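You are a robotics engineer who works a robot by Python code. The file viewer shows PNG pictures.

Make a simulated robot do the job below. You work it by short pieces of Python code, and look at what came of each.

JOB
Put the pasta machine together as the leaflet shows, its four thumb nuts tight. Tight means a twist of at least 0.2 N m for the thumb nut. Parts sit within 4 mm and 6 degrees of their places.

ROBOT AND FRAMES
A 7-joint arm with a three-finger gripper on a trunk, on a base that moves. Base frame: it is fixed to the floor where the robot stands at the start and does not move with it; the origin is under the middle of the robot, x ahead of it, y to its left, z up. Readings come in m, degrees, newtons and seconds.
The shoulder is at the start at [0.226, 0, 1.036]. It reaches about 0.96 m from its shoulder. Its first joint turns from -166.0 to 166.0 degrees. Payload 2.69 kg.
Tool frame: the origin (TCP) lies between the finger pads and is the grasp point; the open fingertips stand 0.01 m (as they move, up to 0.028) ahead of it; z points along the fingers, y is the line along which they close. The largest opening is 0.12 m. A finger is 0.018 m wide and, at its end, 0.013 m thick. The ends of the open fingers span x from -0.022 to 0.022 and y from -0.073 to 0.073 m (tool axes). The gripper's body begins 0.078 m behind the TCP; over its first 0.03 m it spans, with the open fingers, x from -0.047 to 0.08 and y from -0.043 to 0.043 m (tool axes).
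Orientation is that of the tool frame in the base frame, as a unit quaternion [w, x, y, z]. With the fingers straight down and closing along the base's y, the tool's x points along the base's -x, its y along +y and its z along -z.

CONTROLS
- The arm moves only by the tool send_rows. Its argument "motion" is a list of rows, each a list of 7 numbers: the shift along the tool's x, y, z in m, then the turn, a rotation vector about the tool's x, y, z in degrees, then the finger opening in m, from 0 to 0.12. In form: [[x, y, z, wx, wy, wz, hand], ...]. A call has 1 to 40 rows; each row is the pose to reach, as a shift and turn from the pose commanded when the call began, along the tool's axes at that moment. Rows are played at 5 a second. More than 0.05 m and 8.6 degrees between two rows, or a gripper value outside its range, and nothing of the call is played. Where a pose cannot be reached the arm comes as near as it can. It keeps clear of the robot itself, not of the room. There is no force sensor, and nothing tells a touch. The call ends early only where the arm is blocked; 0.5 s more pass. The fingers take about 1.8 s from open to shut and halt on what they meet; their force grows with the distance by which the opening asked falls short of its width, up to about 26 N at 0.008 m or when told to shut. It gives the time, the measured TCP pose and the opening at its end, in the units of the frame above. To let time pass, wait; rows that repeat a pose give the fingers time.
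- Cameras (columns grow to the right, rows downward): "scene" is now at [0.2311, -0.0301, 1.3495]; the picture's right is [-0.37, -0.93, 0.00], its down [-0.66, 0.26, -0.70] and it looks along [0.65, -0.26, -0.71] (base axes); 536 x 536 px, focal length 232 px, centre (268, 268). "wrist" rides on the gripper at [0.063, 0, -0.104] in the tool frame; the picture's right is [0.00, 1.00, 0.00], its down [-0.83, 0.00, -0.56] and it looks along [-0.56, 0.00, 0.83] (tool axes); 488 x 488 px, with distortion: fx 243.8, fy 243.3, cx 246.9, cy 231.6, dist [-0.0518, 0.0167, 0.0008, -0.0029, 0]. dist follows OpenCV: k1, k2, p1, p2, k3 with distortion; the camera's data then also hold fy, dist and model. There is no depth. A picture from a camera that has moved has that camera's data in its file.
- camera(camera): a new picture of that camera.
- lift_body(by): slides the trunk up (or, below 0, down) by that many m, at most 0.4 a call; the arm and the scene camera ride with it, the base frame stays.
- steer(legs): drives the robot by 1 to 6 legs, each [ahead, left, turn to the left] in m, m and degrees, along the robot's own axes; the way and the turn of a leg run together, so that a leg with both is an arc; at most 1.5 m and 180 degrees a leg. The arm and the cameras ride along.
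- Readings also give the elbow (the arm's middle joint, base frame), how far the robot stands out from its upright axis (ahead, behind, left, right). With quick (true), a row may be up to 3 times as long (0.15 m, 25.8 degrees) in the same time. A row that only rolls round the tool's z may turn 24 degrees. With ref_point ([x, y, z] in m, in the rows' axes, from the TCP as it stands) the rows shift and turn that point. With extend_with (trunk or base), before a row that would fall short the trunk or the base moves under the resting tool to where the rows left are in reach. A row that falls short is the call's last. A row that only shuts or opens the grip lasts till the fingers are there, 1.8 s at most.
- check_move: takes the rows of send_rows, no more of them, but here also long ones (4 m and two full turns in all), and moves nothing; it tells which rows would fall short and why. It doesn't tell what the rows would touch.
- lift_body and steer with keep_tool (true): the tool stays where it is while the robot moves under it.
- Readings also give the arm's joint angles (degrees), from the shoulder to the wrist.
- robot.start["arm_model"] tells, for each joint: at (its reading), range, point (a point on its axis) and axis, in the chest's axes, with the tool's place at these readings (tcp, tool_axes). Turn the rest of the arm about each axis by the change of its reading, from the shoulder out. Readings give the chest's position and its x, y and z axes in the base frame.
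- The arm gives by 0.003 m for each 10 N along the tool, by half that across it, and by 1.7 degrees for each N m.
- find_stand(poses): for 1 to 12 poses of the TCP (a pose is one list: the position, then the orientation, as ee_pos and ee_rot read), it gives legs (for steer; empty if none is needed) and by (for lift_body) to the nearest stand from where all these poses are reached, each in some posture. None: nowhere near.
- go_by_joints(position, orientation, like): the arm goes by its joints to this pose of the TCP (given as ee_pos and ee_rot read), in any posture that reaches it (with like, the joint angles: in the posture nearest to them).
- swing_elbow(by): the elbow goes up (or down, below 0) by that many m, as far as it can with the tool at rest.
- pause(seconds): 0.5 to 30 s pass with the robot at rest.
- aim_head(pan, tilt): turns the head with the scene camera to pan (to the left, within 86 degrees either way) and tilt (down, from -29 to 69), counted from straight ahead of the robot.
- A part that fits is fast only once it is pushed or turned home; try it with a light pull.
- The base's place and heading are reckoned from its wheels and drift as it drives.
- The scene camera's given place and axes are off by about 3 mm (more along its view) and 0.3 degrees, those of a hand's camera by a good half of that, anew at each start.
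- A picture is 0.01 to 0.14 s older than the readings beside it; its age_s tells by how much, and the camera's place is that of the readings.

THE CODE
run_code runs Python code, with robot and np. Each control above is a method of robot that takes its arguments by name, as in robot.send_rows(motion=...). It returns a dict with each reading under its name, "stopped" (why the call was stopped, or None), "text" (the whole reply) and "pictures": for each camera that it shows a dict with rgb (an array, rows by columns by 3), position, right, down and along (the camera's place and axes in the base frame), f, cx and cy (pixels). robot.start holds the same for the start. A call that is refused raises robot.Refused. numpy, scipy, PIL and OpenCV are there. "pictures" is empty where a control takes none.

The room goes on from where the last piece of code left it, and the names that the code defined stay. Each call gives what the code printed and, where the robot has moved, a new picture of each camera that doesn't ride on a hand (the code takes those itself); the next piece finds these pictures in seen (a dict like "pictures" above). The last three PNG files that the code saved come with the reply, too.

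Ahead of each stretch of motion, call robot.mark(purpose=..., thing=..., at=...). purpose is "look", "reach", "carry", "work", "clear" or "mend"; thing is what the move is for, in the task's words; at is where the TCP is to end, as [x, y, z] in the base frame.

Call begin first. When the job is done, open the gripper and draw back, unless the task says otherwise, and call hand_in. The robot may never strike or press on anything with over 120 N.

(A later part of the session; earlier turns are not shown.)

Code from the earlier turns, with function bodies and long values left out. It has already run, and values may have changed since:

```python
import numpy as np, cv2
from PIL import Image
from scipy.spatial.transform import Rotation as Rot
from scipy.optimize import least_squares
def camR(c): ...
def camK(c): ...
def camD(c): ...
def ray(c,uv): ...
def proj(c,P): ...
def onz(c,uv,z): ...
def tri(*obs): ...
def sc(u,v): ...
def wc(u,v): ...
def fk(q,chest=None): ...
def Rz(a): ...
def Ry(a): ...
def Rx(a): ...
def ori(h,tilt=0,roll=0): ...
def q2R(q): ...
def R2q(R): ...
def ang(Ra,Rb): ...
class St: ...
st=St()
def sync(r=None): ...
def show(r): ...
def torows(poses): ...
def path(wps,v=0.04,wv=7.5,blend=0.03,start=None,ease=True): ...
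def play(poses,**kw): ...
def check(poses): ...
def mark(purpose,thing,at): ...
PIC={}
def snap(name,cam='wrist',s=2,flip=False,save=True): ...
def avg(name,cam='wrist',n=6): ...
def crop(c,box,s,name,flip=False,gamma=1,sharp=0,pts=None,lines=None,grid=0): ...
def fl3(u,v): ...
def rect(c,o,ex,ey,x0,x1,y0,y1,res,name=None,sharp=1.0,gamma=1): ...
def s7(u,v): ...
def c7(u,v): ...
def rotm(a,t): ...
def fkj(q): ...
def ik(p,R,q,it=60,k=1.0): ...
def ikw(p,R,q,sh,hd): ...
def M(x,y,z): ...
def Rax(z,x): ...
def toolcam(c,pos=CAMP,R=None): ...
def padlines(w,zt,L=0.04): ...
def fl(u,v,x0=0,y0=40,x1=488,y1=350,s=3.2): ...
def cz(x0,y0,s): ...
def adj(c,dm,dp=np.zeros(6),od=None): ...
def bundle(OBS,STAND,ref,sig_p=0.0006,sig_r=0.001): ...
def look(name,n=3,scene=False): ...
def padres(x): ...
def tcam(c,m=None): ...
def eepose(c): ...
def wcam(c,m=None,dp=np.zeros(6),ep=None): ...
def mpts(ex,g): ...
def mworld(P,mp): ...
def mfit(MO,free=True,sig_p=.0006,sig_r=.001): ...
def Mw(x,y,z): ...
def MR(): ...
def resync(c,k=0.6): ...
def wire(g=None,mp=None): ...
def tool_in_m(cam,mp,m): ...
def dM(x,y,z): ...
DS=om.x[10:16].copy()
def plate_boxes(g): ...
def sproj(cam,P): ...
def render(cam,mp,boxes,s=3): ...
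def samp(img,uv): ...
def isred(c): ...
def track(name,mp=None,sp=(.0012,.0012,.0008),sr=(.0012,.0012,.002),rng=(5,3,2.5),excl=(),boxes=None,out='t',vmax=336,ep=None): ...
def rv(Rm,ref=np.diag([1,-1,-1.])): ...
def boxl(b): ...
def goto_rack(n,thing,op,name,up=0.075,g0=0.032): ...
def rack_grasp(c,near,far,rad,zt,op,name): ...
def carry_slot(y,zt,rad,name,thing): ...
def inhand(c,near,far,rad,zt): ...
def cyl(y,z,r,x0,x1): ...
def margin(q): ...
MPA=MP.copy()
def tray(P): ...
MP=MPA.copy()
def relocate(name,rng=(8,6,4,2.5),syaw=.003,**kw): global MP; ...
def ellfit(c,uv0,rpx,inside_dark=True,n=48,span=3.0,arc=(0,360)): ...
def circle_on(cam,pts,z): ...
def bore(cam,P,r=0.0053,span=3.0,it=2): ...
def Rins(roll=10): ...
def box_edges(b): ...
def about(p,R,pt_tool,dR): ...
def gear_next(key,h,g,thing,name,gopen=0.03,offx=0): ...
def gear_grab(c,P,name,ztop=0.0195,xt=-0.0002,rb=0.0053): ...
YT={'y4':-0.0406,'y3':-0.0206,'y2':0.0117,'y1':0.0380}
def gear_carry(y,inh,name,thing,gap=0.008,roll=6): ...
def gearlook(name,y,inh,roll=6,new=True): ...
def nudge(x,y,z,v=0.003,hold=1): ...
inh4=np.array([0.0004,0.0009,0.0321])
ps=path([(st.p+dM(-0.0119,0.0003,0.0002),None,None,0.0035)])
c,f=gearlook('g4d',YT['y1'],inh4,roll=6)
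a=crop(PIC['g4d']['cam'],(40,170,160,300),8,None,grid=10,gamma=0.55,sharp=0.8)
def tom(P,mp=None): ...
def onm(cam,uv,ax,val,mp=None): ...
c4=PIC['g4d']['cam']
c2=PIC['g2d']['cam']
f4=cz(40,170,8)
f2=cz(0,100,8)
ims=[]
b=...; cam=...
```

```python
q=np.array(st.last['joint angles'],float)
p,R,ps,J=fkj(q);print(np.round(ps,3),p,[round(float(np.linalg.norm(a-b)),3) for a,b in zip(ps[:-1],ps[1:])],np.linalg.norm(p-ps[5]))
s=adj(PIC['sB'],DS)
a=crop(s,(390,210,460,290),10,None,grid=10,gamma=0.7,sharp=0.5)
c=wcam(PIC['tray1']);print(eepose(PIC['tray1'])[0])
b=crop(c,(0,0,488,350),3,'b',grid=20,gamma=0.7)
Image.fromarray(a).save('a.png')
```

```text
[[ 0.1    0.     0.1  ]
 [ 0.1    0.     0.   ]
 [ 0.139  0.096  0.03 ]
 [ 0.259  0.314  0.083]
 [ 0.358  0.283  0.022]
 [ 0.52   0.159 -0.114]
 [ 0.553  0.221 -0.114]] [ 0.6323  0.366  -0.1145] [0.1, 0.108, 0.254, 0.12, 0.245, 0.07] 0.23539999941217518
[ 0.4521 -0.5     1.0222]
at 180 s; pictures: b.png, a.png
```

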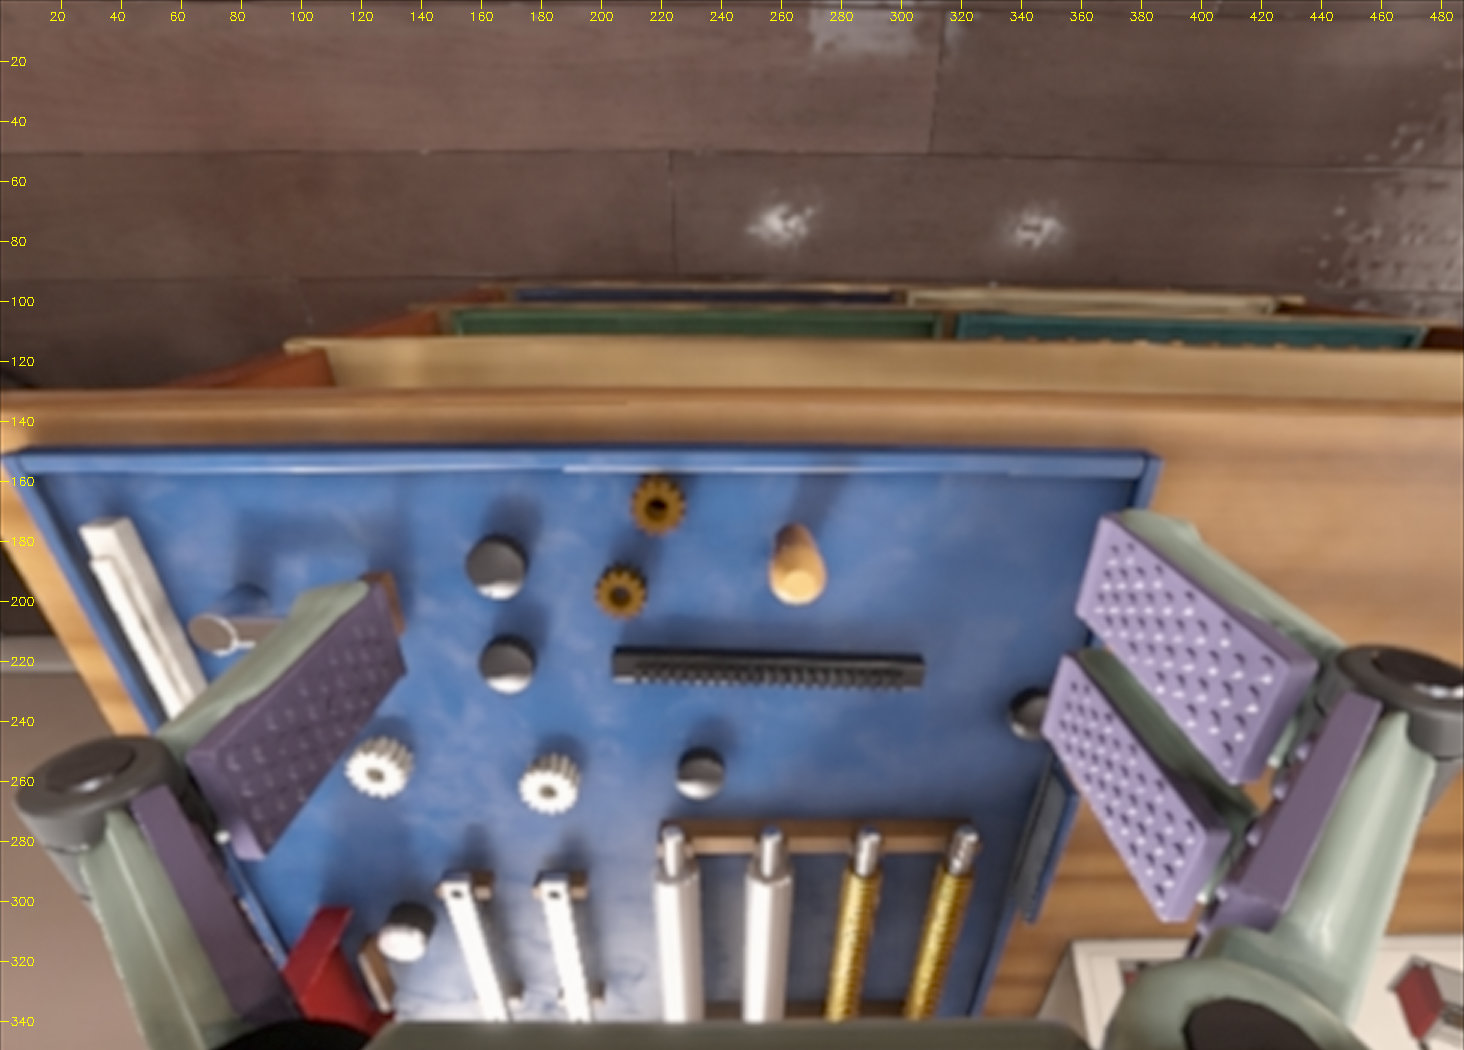

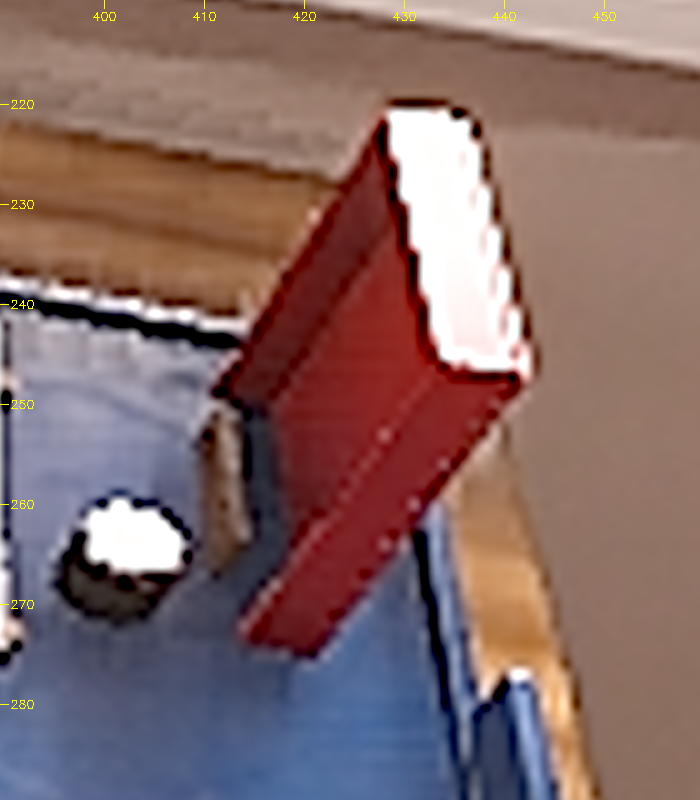

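```python
qf=np.array(PIC['gw2a']['q'],float);qo=np.array(PIC['top1']['q'],float);print(qf,qo)
SB=np.array([0.197,-0.424,1.035])
def reach(p,h,q0,sh,hd=0):
    q,e,ps=ikw(np.array(p),ori(h),q0,sh,hd);return f'{e*1000:5.1f} {np.round(q).astype(int)}'
for nm,sh in(('B',SB),('A',np.array([0.33,-0.30,1.035]))):
  for br,q0 in(('flip',qf),('orig',qo)):
    print(nm,br)
    for n,p,h in[('cover',(0.759,-0.795,0.96),-10),('cover up',(0.759,-0.795,1.02),-10),('cov fin',Mw(0.0975,0,0.03),-28.4),('cov fin up',Mw(0.12,0,0.07),-28.4),('RL stud',Mw(-0.079,0.0635,0.04),-28.4),('RL stud up',Mw(-0.079,0.0635,0.08),-28.4),('nutD',(0.501,-0.60,0.86),-20)]:
        print('  ',n,reach(p,h,q0,sh))
```

```text
[-18.1  97.9  83.9 105.2 -99.2 -93.9 -58.5] [-79.9 110.3  75.3  79.1  71.7 107.4 114.2]
B flip
   cover   0.0 [  10  105   90   45 -101 -100  -46]
   cover up   0.0 [  15  109   90   35 -101 -105  -41]
   cov fin   0.0 [ -68  105   88   57 -102 -100   38]
   cov fin up   0.0 [ -70  109   86   61 -105 -102   35]
   RL stud 139.1 [-52 102  84  26 -90 -99  54]
   RL stud up 147.6 [ -52  105   83   25  -90 -102   55]
   nutD   0.0 [ -37  100   84  132 -102  -88  -75]
B orig
   cover   0.0 [ 10 106  93  45  77  99 134]
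   cover up   0.0 [ 15 110  93  35  76 105 139]
   cov fin 235.9 [-67 100  78  58  88 105 172]
   cov fin up 218.9 [-68 101  74  61  87 110 172]
   RL stud 509.8 [-41 103  88   3  90 101 172]
   RL stud up 522.6 [-41 106  88   2  90 104 172]
   nutD   0.0 [-37 100  84 132  78  88 105]
A flip
   cover   0.0 [  21  105   90   54 -102  -99  -66]
   cover up   0.0 [  25  110   89   46 -104 -104  -62]
   cov fin   0.0 [ -92  106   78  106 -109  -97   12]
   cov fin up   0.0 [ -93  109   73  106 -113 -100   10]
   RL stud   0.0 [ -66  106   89   54 -102 -101   39]
   RL stud up   0.0 [ -64  109   88   49 -103 -104   42]
   nutD   0.0 [  -7  100   83  133 -102  -88 -106]
A orig
   cover   0.0 [ 21 107  92  54  75  98 114]
   cover up   0.0 [ 25 111  92  46  73 103 118]
   cov fin  83.9 [-86  89  64 106  84 115 172]
   cov fin up  75.2 [-85  92  61 106  78 115 172]
   RL stud 243.3 [-66 101  78  54  88 106 172]
   RL stud up 255.1 [-63 104  77  49  88 109 172]
   nutD   0.0 [ -8 101  84 133  78  87  74]
at 180 s; pictures: none, as the robot has not moved
```

```python
for k in['s1','s2','s3','m1_s','sB']: print(k,PIC[k]['position'],PIC[k]['along'])
a=crop(adj(PIC['s2'],DS),(300,100,536,336),4,None,grid=10,gamma=0.9)
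b=crop(adj(PIC['sB'],DS),(300,100,536,336),4,None,grid=10,gamma=0.9)
Image.fromarray(np.hstack([a,b])).save('a.png')
```

```text
s1 [ 0.2311 -0.0301  1.3488] [ 0.6509 -0.2604 -0.7131]
s2 [ 0.2311 -0.03    1.3488] [ 0.651  -0.2604 -0.713 ]
s3 [ 0.3252 -0.2785  1.3375] [ 0.5892  0.0028 -0.808 ]
m1_s [ 0.3253 -0.2786  1.3371] [ 0.589   0.0029 -0.8081]
sB [ 0.2049 -0.4127  1.3449] [ 0.663   0.0964 -0.7423]
at 180 s; pictures: a.png
```

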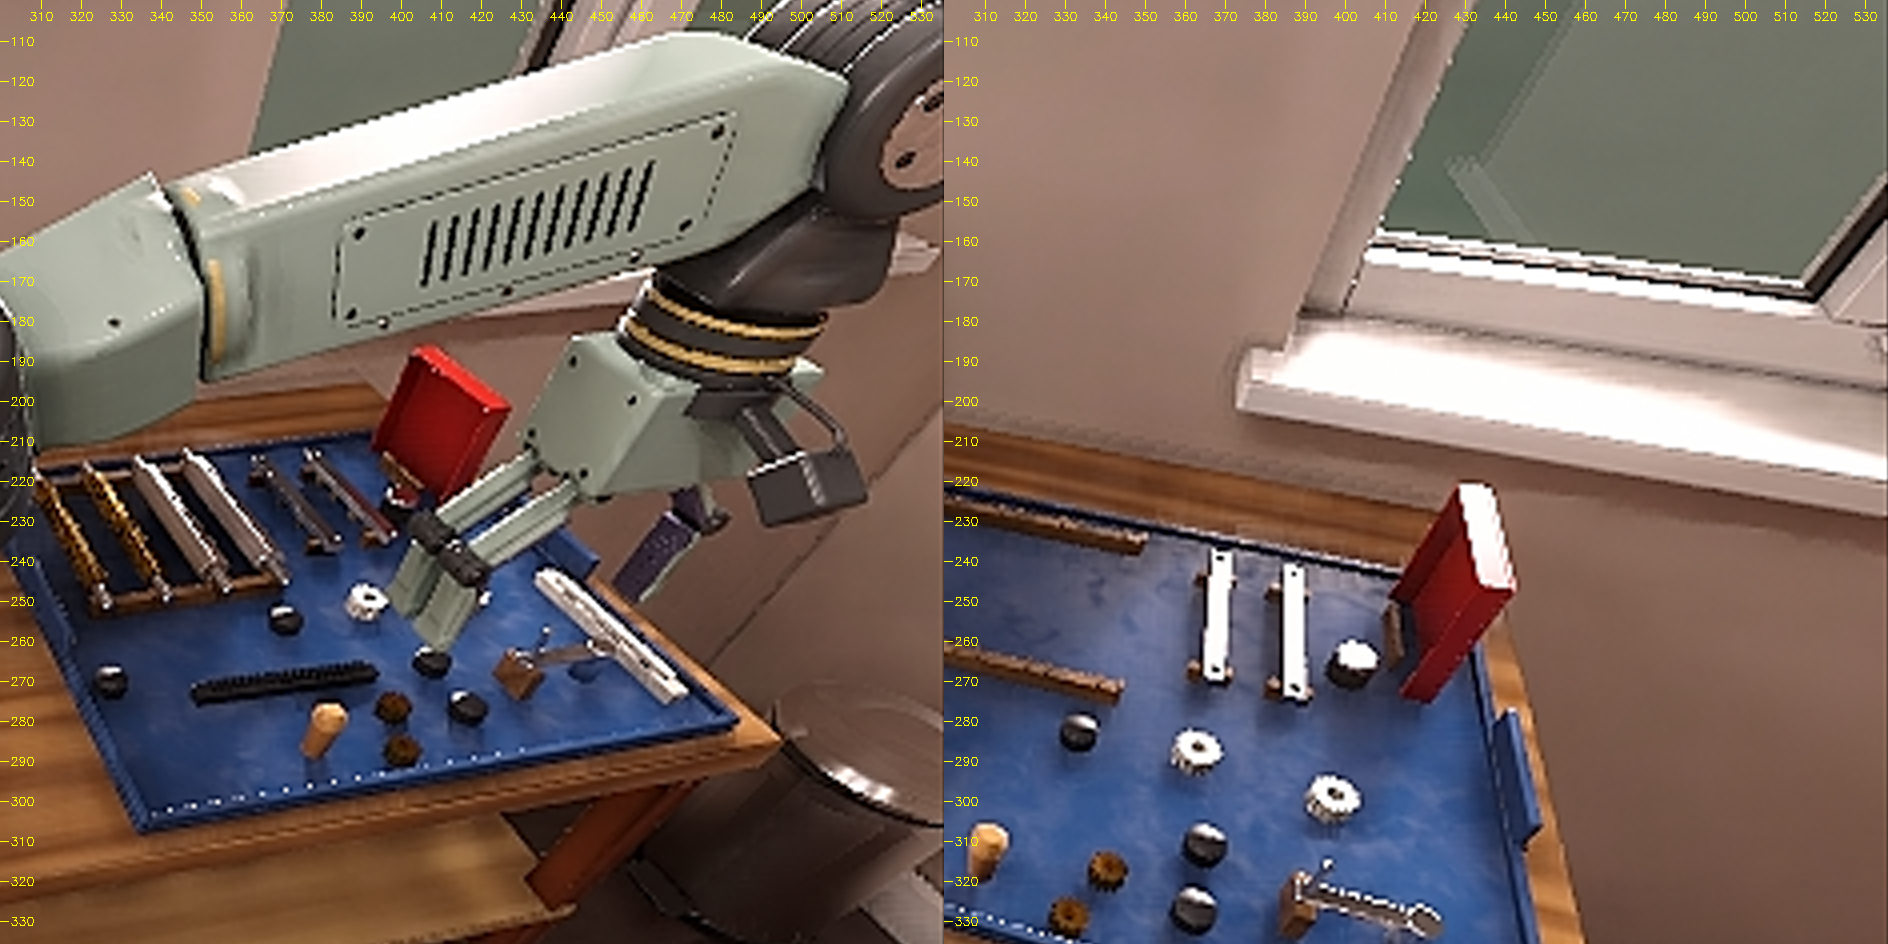

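```python
a=crop(adj(PIC['s1'],DS),(300,130,460,260),6,None,grid=10,gamma=0.9)
b=crop(adj(PIC['sB'],DS),(330,160,490,290),6,None,grid=10,gamma=0.9)
Image.fromarray(np.hstack([a,b])).save('a.png')
```

```text
at 180 s; pictures: a.png
```

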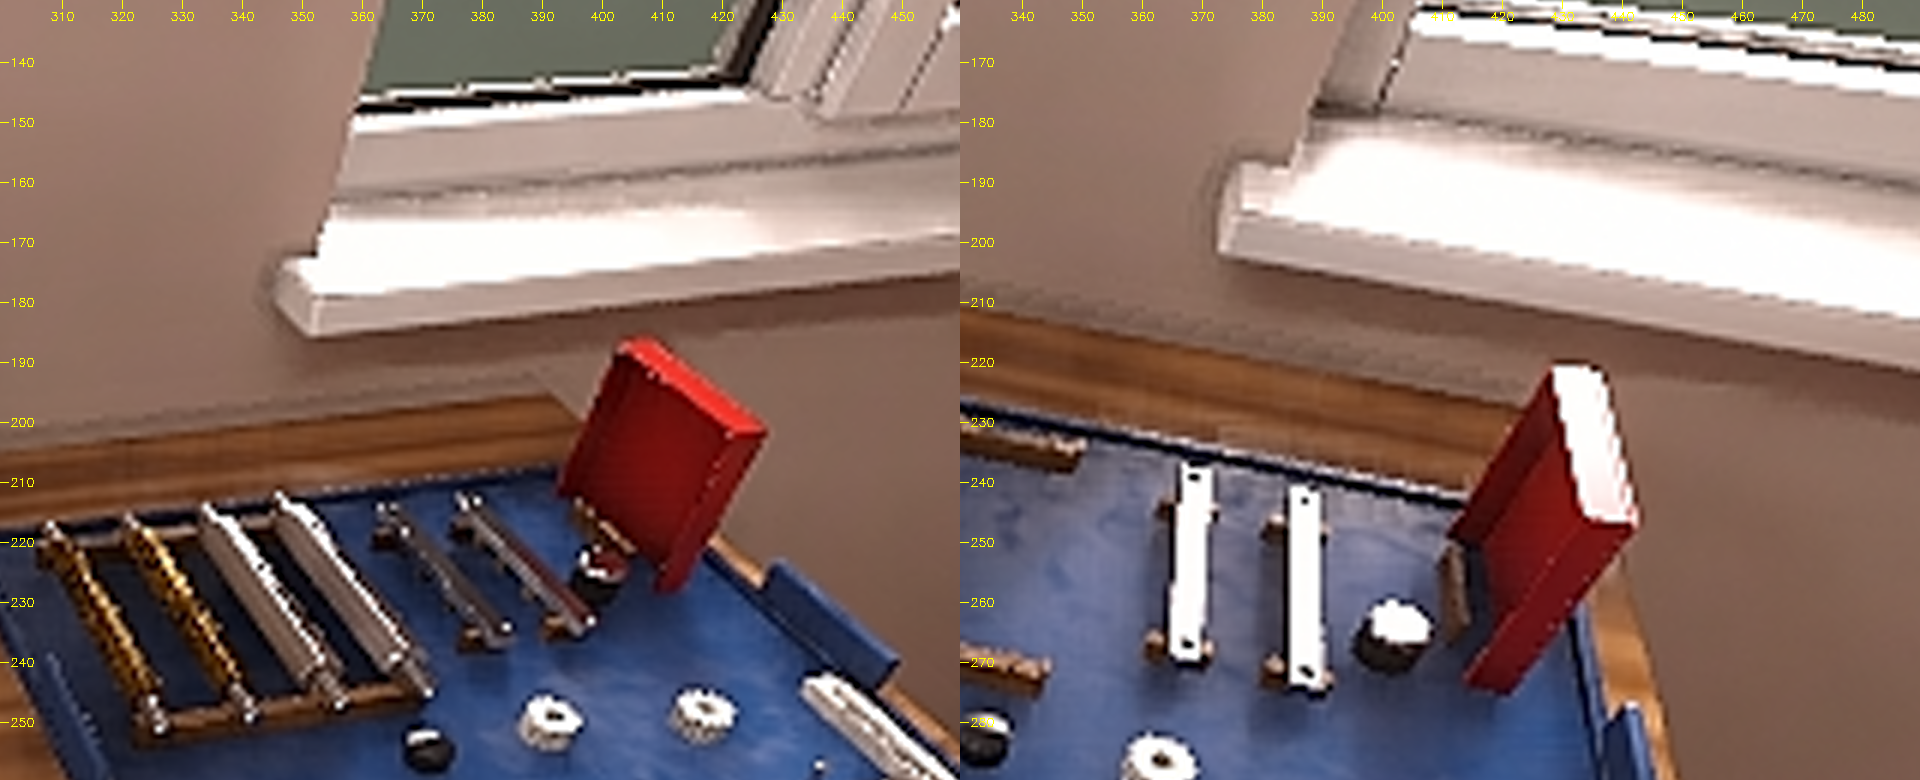

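```python
s1=adj(PIC['s1'],DS,dp=np.array([-0.004,0.019,0,0,0,0]));sb=adj(PIC['sB'],DS);fa=cz(300,130,6);fb=cz(330,160,6)
for n,u,v in[('gw1',(553,716),(1161,750)),('sill front top',(316,295),(1230,210)),('sill back top',(287,258),(1240,163)),('cov FL',(730,436),(1585,519)),('cov FR',(767,431),(1637,524)),('cov RL',(617,343),(1551,368)),('cov RR',(652,336),(1599,364)),('bot FL',(655,590),(1464,683)),('bot RL',(558,490),(1449,532))]:
    P,e=tri((s1,fa(*u)),(sb,fb(v[0]-960,v[1])));print(n,P,e,'B only',onz(sb,fb(v[0]-960,v[1]),0.8245 if n[:3]=='bot' else 0.8385 if n=='gw1' else 0.935))
```

```text
gw1 [ 0.621  -0.6166  0.838 ] [5.0, 5.0] B only [ 0.6271 -0.618   0.8385]
sill front top [ 0.9473 -0.6665  0.9277] [1.1, 1.1] B only [ 0.9364 -0.6628  0.935 ]
sill back top [ 0.9998 -0.6797  0.9289] [0.5, 0.5] B only [ 0.9891 -0.6761  0.935 ]
cov FL [ 0.705  -0.7789  0.9295] [2.4, 2.4] B only [ 0.702  -0.7758  0.935 ]
cov FR [ 0.6961 -0.7938  0.9355] [3.4, 3.4] B only [ 0.702  -0.7969  0.935 ]
cov RL [ 0.8112 -0.7936  0.9337] [1.6, 1.6] B only [ 0.8122 -0.7937  0.935 ]
cov RR [ 0.8008 -0.8069  0.9428] [3.5, 3.5] B only [ 0.8189 -0.8176  0.935 ]
bot FL [ 0.6978 -0.7727  0.8267] [2.3, 2.3] B only [ 0.7032 -0.7755  0.8245]
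bot RL [ 0.8046 -0.7899  0.8315] [1.2, 1.2] B only [ 0.8147 -0.7958  0.8245]
at 180 s; pictures: none, as the robot has not moved
```

```python
p0=st.p.copy();Rc=ori(80);CT=np.array([0.7555,-0.795,0.934]);tgt=CT+Rc@np.array([0.011,0,0])+[0,0,0.04]
def simjoints(ps,sh=None,hd=None,q0=None):
    q=np.array(st.last['joint angles'],float) if q0 is None else q0;out=[]
    ch=np.array(st.last['chest position']);ax=np.array(st.last['chest axes']);hd=np.degrees(np.arctan2(ax[0][1],ax[0][0])) if hd is None else hd
    Rb=Rz(hd);ch=ch if sh is None else np.array(sh)-Rb@np.array([0.1,0,0])
    for p,R,g in ps:
        q,e,pp=ik(Rb.T@(np.array(p)-ch),Rb.T@R,q,it=14,k=0.5);out.append(np.r_[q,e*1000,(pp@Rb.T+ch)[3],(pp@Rb.T+ch)[5]])
    return np.array(out)
ps=path([(p0+dM(0.03,0,0),st.R,0.035,0.018),(p0+dM(0.07,0,0.02),st.R,0.035,0.04),([0.70,-0.50,1.02],ori(15,tilt=8),0.08,0.045),(tgt+[0,0,0.035],Rc,0.12,0.045),(tgt,Rc,0.12,0.02)],blend=0.05,start=(p0,st.R,0.035));print(len(ps))
print(np.round(simjoints(ps)[::3],2))
r=check(ps)
```

```text
28
[[ -69.44  104.09  118.37  113.03   -8.42  -98.94  -25.72    0.      0.35
    -0.1     1.11    0.61   -0.27    0.92]
 [ -69.26  100.79  108.39  123.04  -12.67 -111.55  -20.7     0.      0.35
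    -0.1     1.09    0.59   -0.34    0.96]
 [ -59.44  107.98   97.6   120.53  -46.82 -115.    -35.65    0.62    0.4
    -0.14    1.14    0.61   -0.42    1.05]
 [ -52.41  114.32   90.18  112.88  -74.46 -110.76  -48.45    0.      0.42
    -0.18    1.18    0.64   -0.47    1.14]
 [ -47.42  114.8    83.17  104.48  -92.16 -106.86  -58.57    0.      0.44
    -0.21    1.19    0.66   -0.5     1.2 ]
 [ -43.38  111.51   76.45   98.53 -102.81 -101.48  -70.06    0.      0.46
    -0.22    1.17    0.67   -0.51    1.25]
 [ -30.12  111.56   78.92   89.24 -105.51 -100.07  -92.59    0.      0.5
    -0.29    1.17    0.69   -0.58    1.25]
 [ -12.23  111.44   84.66   72.75 -105.63 -101.41 -114.8     0.      0.53
    -0.39    1.17    0.72   -0.68    1.25]
 [   8.43  109.85   90.61   47.02 -104.4  -103.1  -130.65    0.      0.53
    -0.51    1.16    0.75   -0.78    1.25]
 [  13.11  106.56   92.43   41.8  -102.95 -100.68 -135.47    0.      0.53
    -0.54    1.13    0.75   -0.81    1.21]]
every row is in reach
at 180 s; pictures: scene
```

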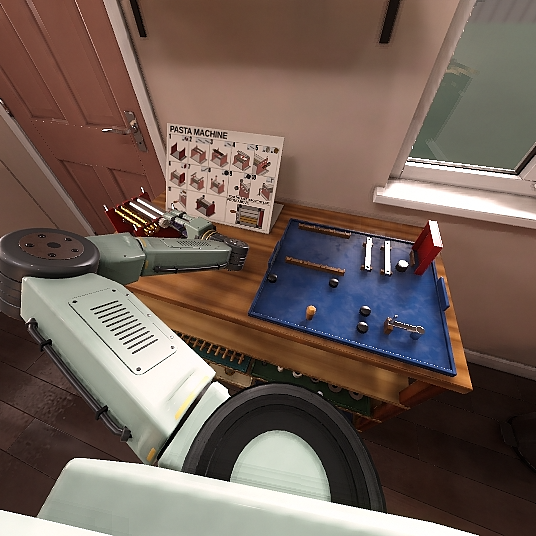

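```python
mark('clear','white gear',p0+dM(0.035,0,0))
r=play([(st.p,st.R,0.035)])
mark('reach','cover',tgt-[0,0,0.04])
r=play(ps+ps[-1:])
c=look('cv1');cam=wcam(c)
crop(cam,(0,0,488,350),3,'a',grid=20,gamma=0.7)
```

```text
t 180.9 stopped None pos [ 0.7271 -0.0546  0.9186] err mm [ 0.8  0.6 -1. ] rot err [-0.08  0.04  0.05] w 0.0349 q [-68.2, 106.1, 120.4, 111.6, -10.4, -97.2, -28.0] elbow [0.3508, -0.1108, 1.1193]
t 187.0 stopped None pos [ 0.7547 -0.8075  0.972 ] err mm [ 1.1 -1.7 -2. ] rot err [ 0.22 -0.26  0.1 ] w 0.1195 q [13.5, 105.8, 91.1, 41.4, -101.2, -101.1, -135.4] elbow [0.5231, -0.538, 1.1342]
cv1 cam-in-cmd [ 1.9 -1.6  2.2] [ 1.6 -2.7 -3.6] cam-in-read [-0.1 -0.5 -0.1] [-2.3  1.9 -1.9]
at 187 s; pictures: scene, a.png
```

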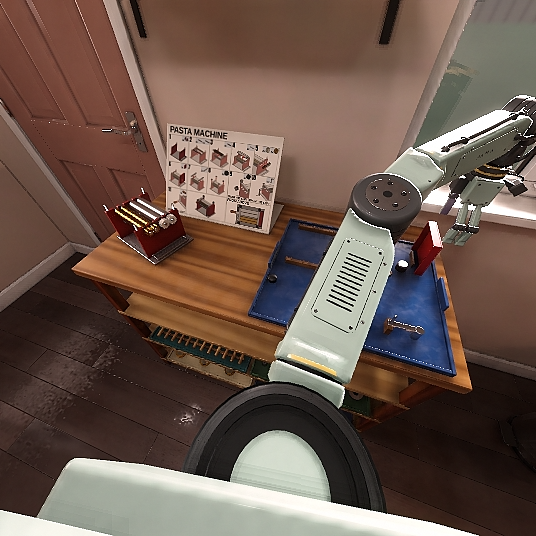

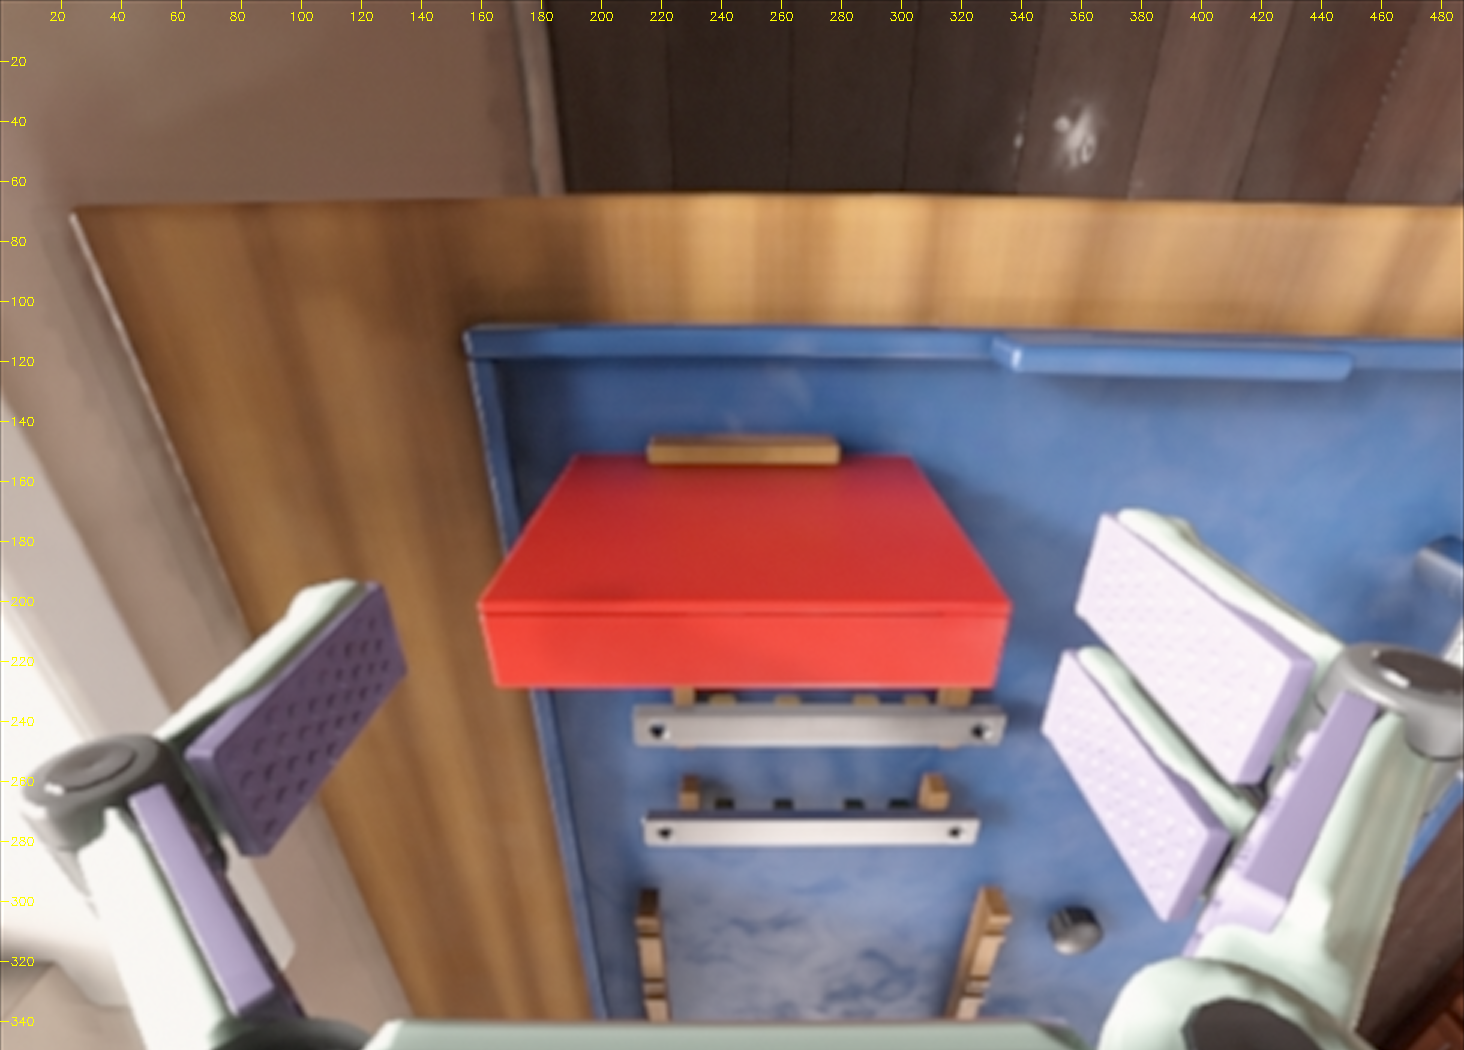

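```python
def edgefit(cam,edges_fn,x0,xs,prior=None,rng=(4,2.5,2),n=24,minc=12,trim=0.06,excl=()):
    "edges_fn(x)-> list of (A,B) 3D segments; strongest colour edge near each is fitted"
    img=cam['f32'];x=np.array(x0,float);xs=np.array(xs,float)
    def pts(x):
        E=edges_fn(x);u=np.linspace(trim,1-trim,n)[:,None];return np.vstack([a+(b-a)*u for a,b in E]),np.vstack([np.repeat([(b-a)/np.linalg.norm(b-a)],n,0) for a,b in E])
    for R_ in rng:
        P,T=pts(x);uv=proj(cam,P);tg=proj(cam,P+T*1e-4)-uv;tg/=np.linalg.norm(tg,axis=1)[:,None];nn=np.c_[-tg[:,1],tg[:,0]]
        ts=np.arange(-R_-1,R_+1.01,0.2);I=[];D=[]
        for i in range(len(P)):
            if not(4<uv[i,0]<483 and 4<uv[i,1]<336) or any(e[0]<uv[i,0]<e[2] and e[1]<uv[i,1]<e[3] for e in excl): continue
            pr=np.mean([samp(img,uv[i]+tg[i]*s+nn[i]*ts[:,None]) for s in(-0.7,0,0.7)],0);g=np.linalg.norm(pr[10:]-pr[:-10],axis=1);j=g.argmax()
            if g[j]<minc or j in(0,len(g)-1): continue
            k=0.5*(g[j-1]-g[j+1])/(g[j-1]-2*g[j]+g[j+1]-1e-9);I.append(i);D.append(ts[j+5]+k*.2)
        I=np.array(I);tgt=uv[I]+nn[I]*np.array(D)[:,None]
        def f(x):
            r=((proj(cam,pts(x)[0][I])-tgt)*nn[I]).sum(1);r=np.sign(r)*.5*np.sqrt(np.log1p((r/.5)**2))/0.4
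            return r if prior is None else np.r_[r,(x-x0)/np.array(prior)]
        o=least_squares(f,x,x_scale=xs);x=o.x
    r=((proj(cam,pts(x)[0][I])-tgt)*nn[I]).sum(1);print('edges',len(I),'of',len(P),'med',np.median(np.abs(r)).round(2),'per edge',[(int((I//n==k).sum()),round(float(np.median(r[I//n==k])),2)) for k in range(len(P)//n) if (I//n==k).any()])
    return x,[np.linspace(a,b,6) for a,b in edges_fn(x)]
def cov_edges(o,R,W,Dp,H):
    "o: middle of the top outer edge; R columns: outward, along, up"
    C=lambda a,b,c:o+R@np.array([a,b,c]);w=W/2
    return [(C(0,-w,-H),C(0,-w*0.62,-H)),(C(0,w*0.62,-H),C(0,w,-H)),(C(0,-w,-H),C(0,-w,0)),(C(0,w,-H),C(0,w,0)),(C(0,-w,0),C(-Dp,-w,0)),(C(0,w,0),C(-Dp,w,0)),(C(-Dp,-w,0),C(-Dp,w,0))]
a,b=onz(cam,(191.7,151.7),0.8245),onz(cam,(303,152.2),0.8245);print(a,b,np.linalg.norm(a-b))
fn=lambda x:cov_edges(np.array([x[0],x[1],0.8245+x[5]]),Rz(x[2]),x[3],x[4],x[5])
x,L=edgefit(cam,fn,np.r_[((a+b)/2)[:2],-100,0.1125,0.0225,0.109],[.001,.001,1,.001,.001,.001]);print(x);CV=x
crop(cam,(140,130,360,300),6,'a',grid=10,gamma=0.8,lines=L)
```

```text
[ 0.8091 -0.8105  0.8245] [ 0.6969 -0.7905  0.8245] 0.11388443422101042
edges 168 of 168 med 0.1 per edge [(24, -0.12), (24, 0.06), (24, -0.1), (24, -0.25), (24, 0.09), (24, 0.11), (24, 0.01)]
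[   0.753    -0.8013 -100.0746    0.1137    0.0218    0.1119]
at 187 s; pictures: a.png
```

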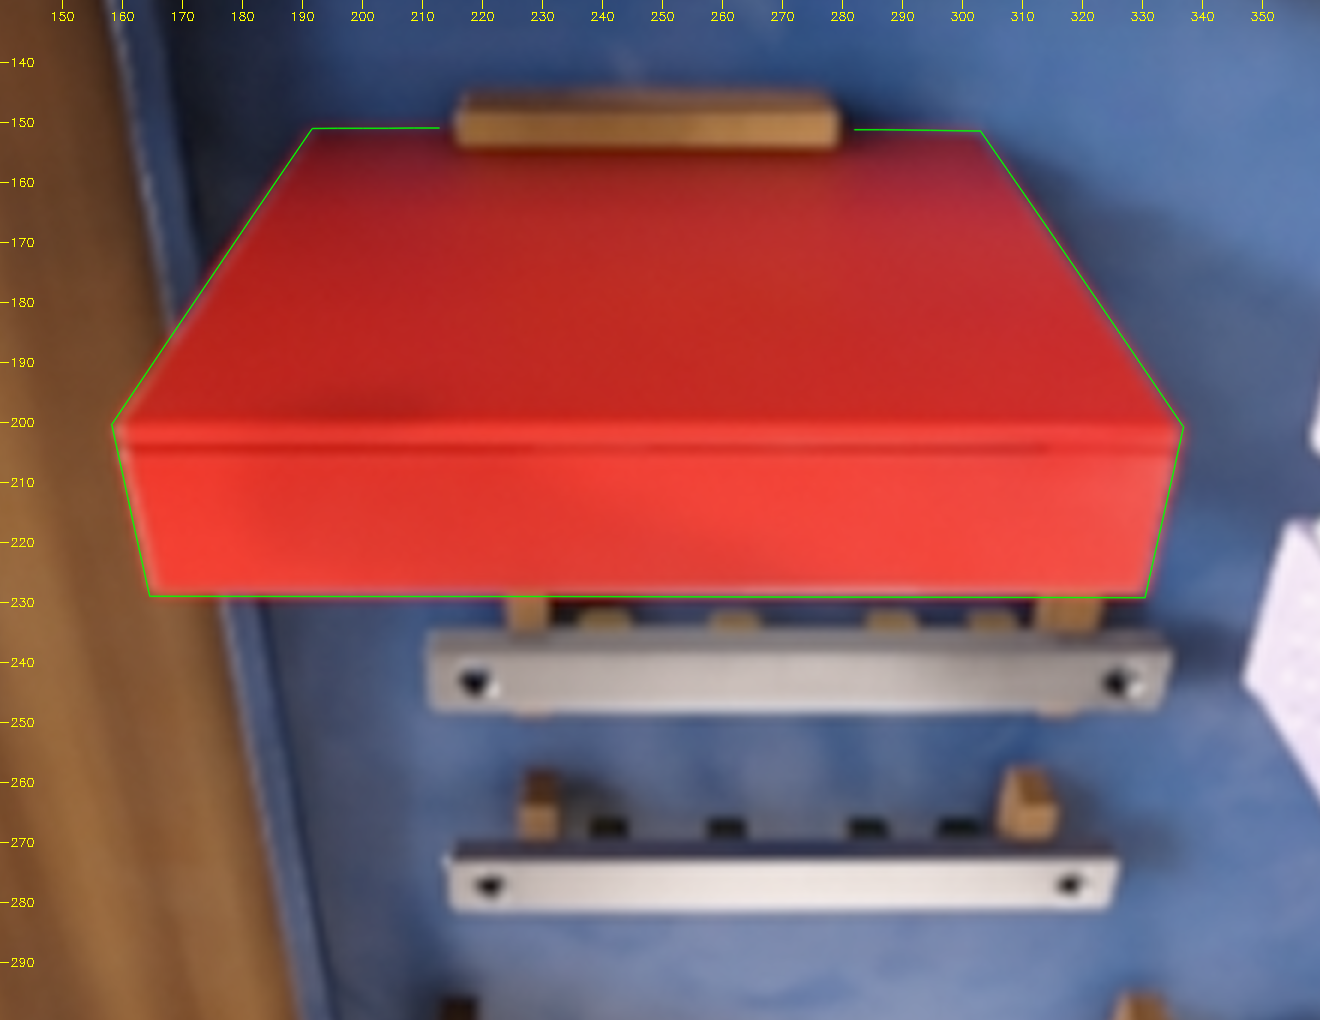

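```python
ep=eepose(c);o=np.array([CV[0],CV[1],0.8245+CV[5]]);t=(o-ep[0])@ep[1];d=t-np.array([0.0005,0.0005,-0.012]);print(t*1000,d*1000)
dR=ori(CV[2]+180)@ep[1].T;print(np.degrees(Rot.from_matrix(dR).as_rotvec()))
Rg=Rot.from_rotvec(Rot.from_matrix(dR).as_rotvec()*0.7).as_matrix()@st.R
dw=ep[1]@d;tg=st.p+dw
ps=path([(st.p+dw*[1,1,0.3],Rg,None,0.012),(tg,None,None,0.012)],blend=0.005)
r=play(ps+ps[-1:]+[(tg,Rg,0.10)])
c=look('cv2');tc=tcam(c)
def covfit(name,x0=None,out='a'):
    tc=tcam(PIC[name]);B=np.diag([1,-1,-1.])
    fn=lambda x:cov_edges(x[:3],Rot.from_rotvec(np.radians(x[3:6])).as_matrix()@B,CV[3],CV[4],CV[5])
    x,L=edgefit(tc,fn,np.array([0.0005,0.0005,-0.012,0,0,0]) if x0 is None else x0,[.001]*3+[1]*3,prior=[.003]*3+[3]*3,rng=(5,3,2));print('cover in tool',x[:3]*1000,x[3:])
    if out: crop(tc,(90,110,410,320),4.5,out,grid=10,gamma=0.8,lines=L)
    return x
CX=covfit('cv2')
```

```text
[-5.693   2.402  35.6682] [-6.193   1.902  47.6682]
[-0.1914  0.1978 -0.0529]
t 189.2 stopped None pos [ 0.7532 -0.7999  0.9256] err mm [ 0.2 -0.7 -0.8] rot err [-0.23  0.3   0.06] w 0.1132 q [9.3, 103.4, 93.1, 48.8, -102.6, -96.4, -138.0] elbow [0.5361, -0.5103, 1.1126]
cv2 cam-in-cmd [-0.1 -1.8  0.6] [-3.   5.  -3.4] cam-in-read [-0.1 -0.9  0.2] [ 1.4  0.1 -2.3]
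edges 162 of 168 med 0.15 per edge [(23, -0.02), (24, 0.06), (24, -0.1), (21, -0.15), (22, 0.06), (24, 0.07), (24, -0.11)]
cover in tool [  1.4234   1.3344 -10.5175] [ 0.887  -0.3884  0.2574]
at 189 s; pictures: scene, a.png
```

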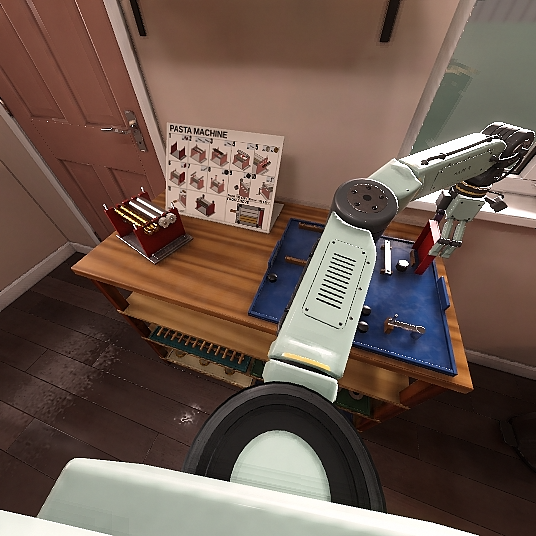

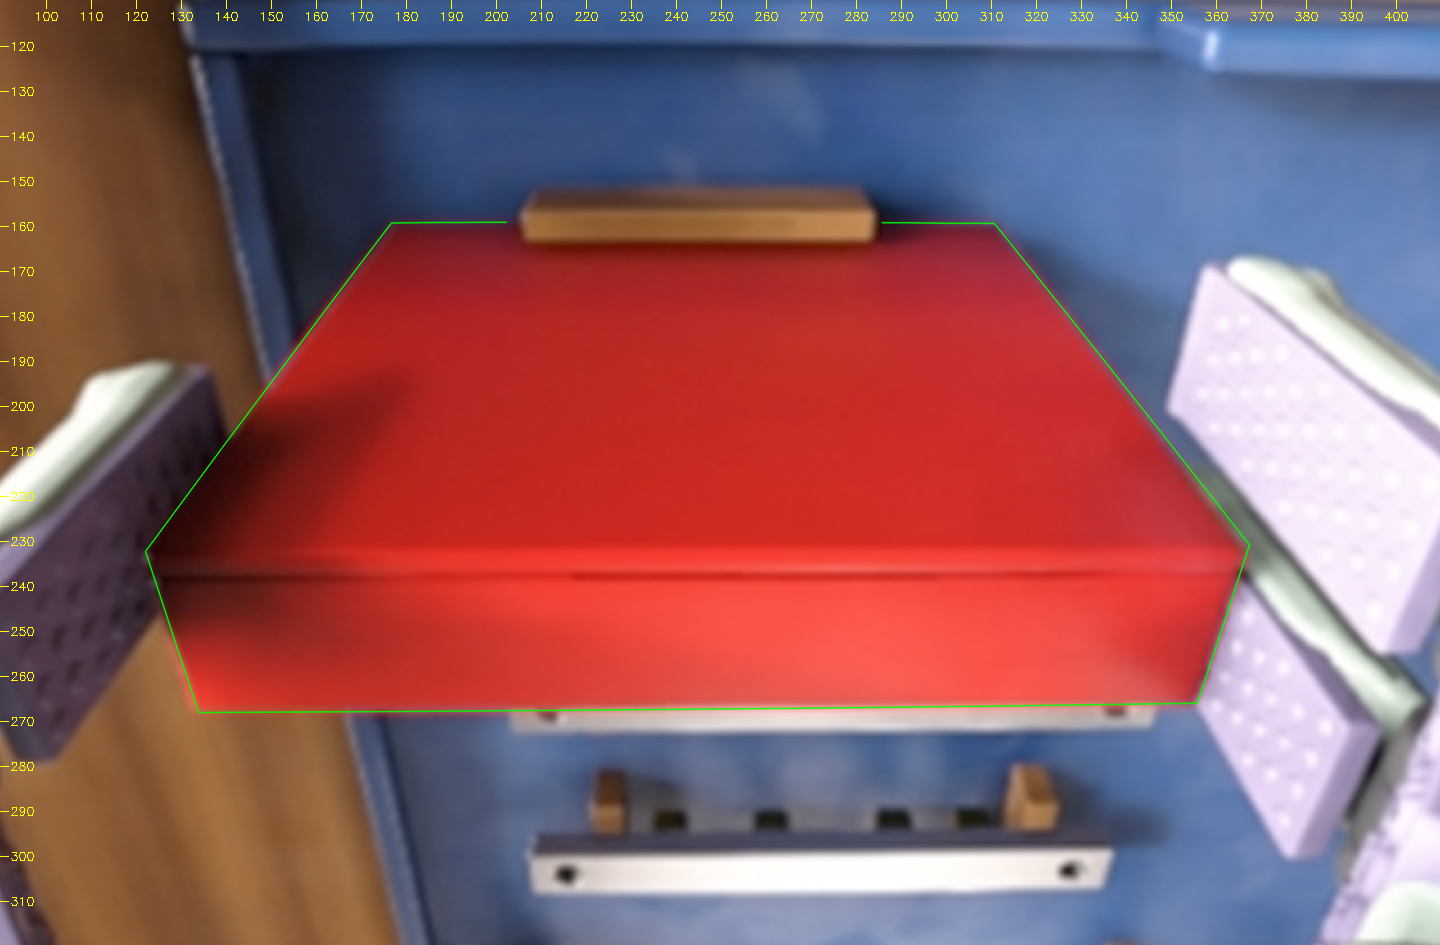

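```python
B_=np.diag([1,-1,-1.])
def covR(x): return Rot.from_rotvec(np.radians(x[3:6])).as_matrix()@B_
def covgoal(x,X,Y,dz):
    "tool pose (frame coords) that puts the cover's outer bottom edge at X,Y, dz over the base"
    Rm=covR(x).T;pm=np.array([X,Y,-0.106+dz+CV[5]])-Rm@x[:3];return pm,Rm
pm,Rm=covgoal(CX,0.130,0,0.013);Rt=MR()@Rm;tgt=Mw(*pm);print(tgt)
mark('carry','cover',Mw(*covgoal(CX,0.1085,0,0)[0]))
p0=st.p.copy()
ps=path([(p0+[0,0,0.025],None,None,0.012),(p0+[-0.003,0.01,0.068],None,None,0.025),(tgt+dM(0.07,0,0.05),Rt,None,0.042),(tgt+dM(0.018,0,0.002),Rt,None,0.025),(tgt,Rt,None,0.01)],blend=0.03);print(len(ps))
r=check(ps)
if 'every row is in reach' in r['text']:
    r=play(ps+ps[-1:]*2);c=look('cv3');CX=covfit('cv3',CX,'b')
    crop(wcam(c),(0,0,488,350),3,'a',grid=20,gamma=0.7,lines=wire())
```

```text
[ 0.6889 -0.0515  0.9414]
26
every row is in reach
t 195.1 stopped None pos [ 0.6895 -0.0512  0.9397] err mm [ 0.6  0.3 -1.7] rot err [0.2  0.14 0.16] w 0.1126 q [-71.3, 101.6, 84.3, 68.2, -98.4, -100.5, -59.8] elbow [0.3409, -0.1005, 1.1147]
cv3 cam-in-cmd [-0.3 -1.3  0.6] [-3.9 -4.3 -7.2] cam-in-read [ 0.  -0.3 -1.2] [-0.2 -2.3 -4.4]
edges 157 of 168 med 0.16 per edge [(24, -0.13), (24, -0.03), (23, -0.23), (24, 0.22), (16, 0.21), (24, -0.06), (22, -0.23)]
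cover in tool [  0.8127   0.6597 -10.6631] [ 0.2908 -0.093   0.0589]
at 195 s; pictures: scene, b.png, a.png
```

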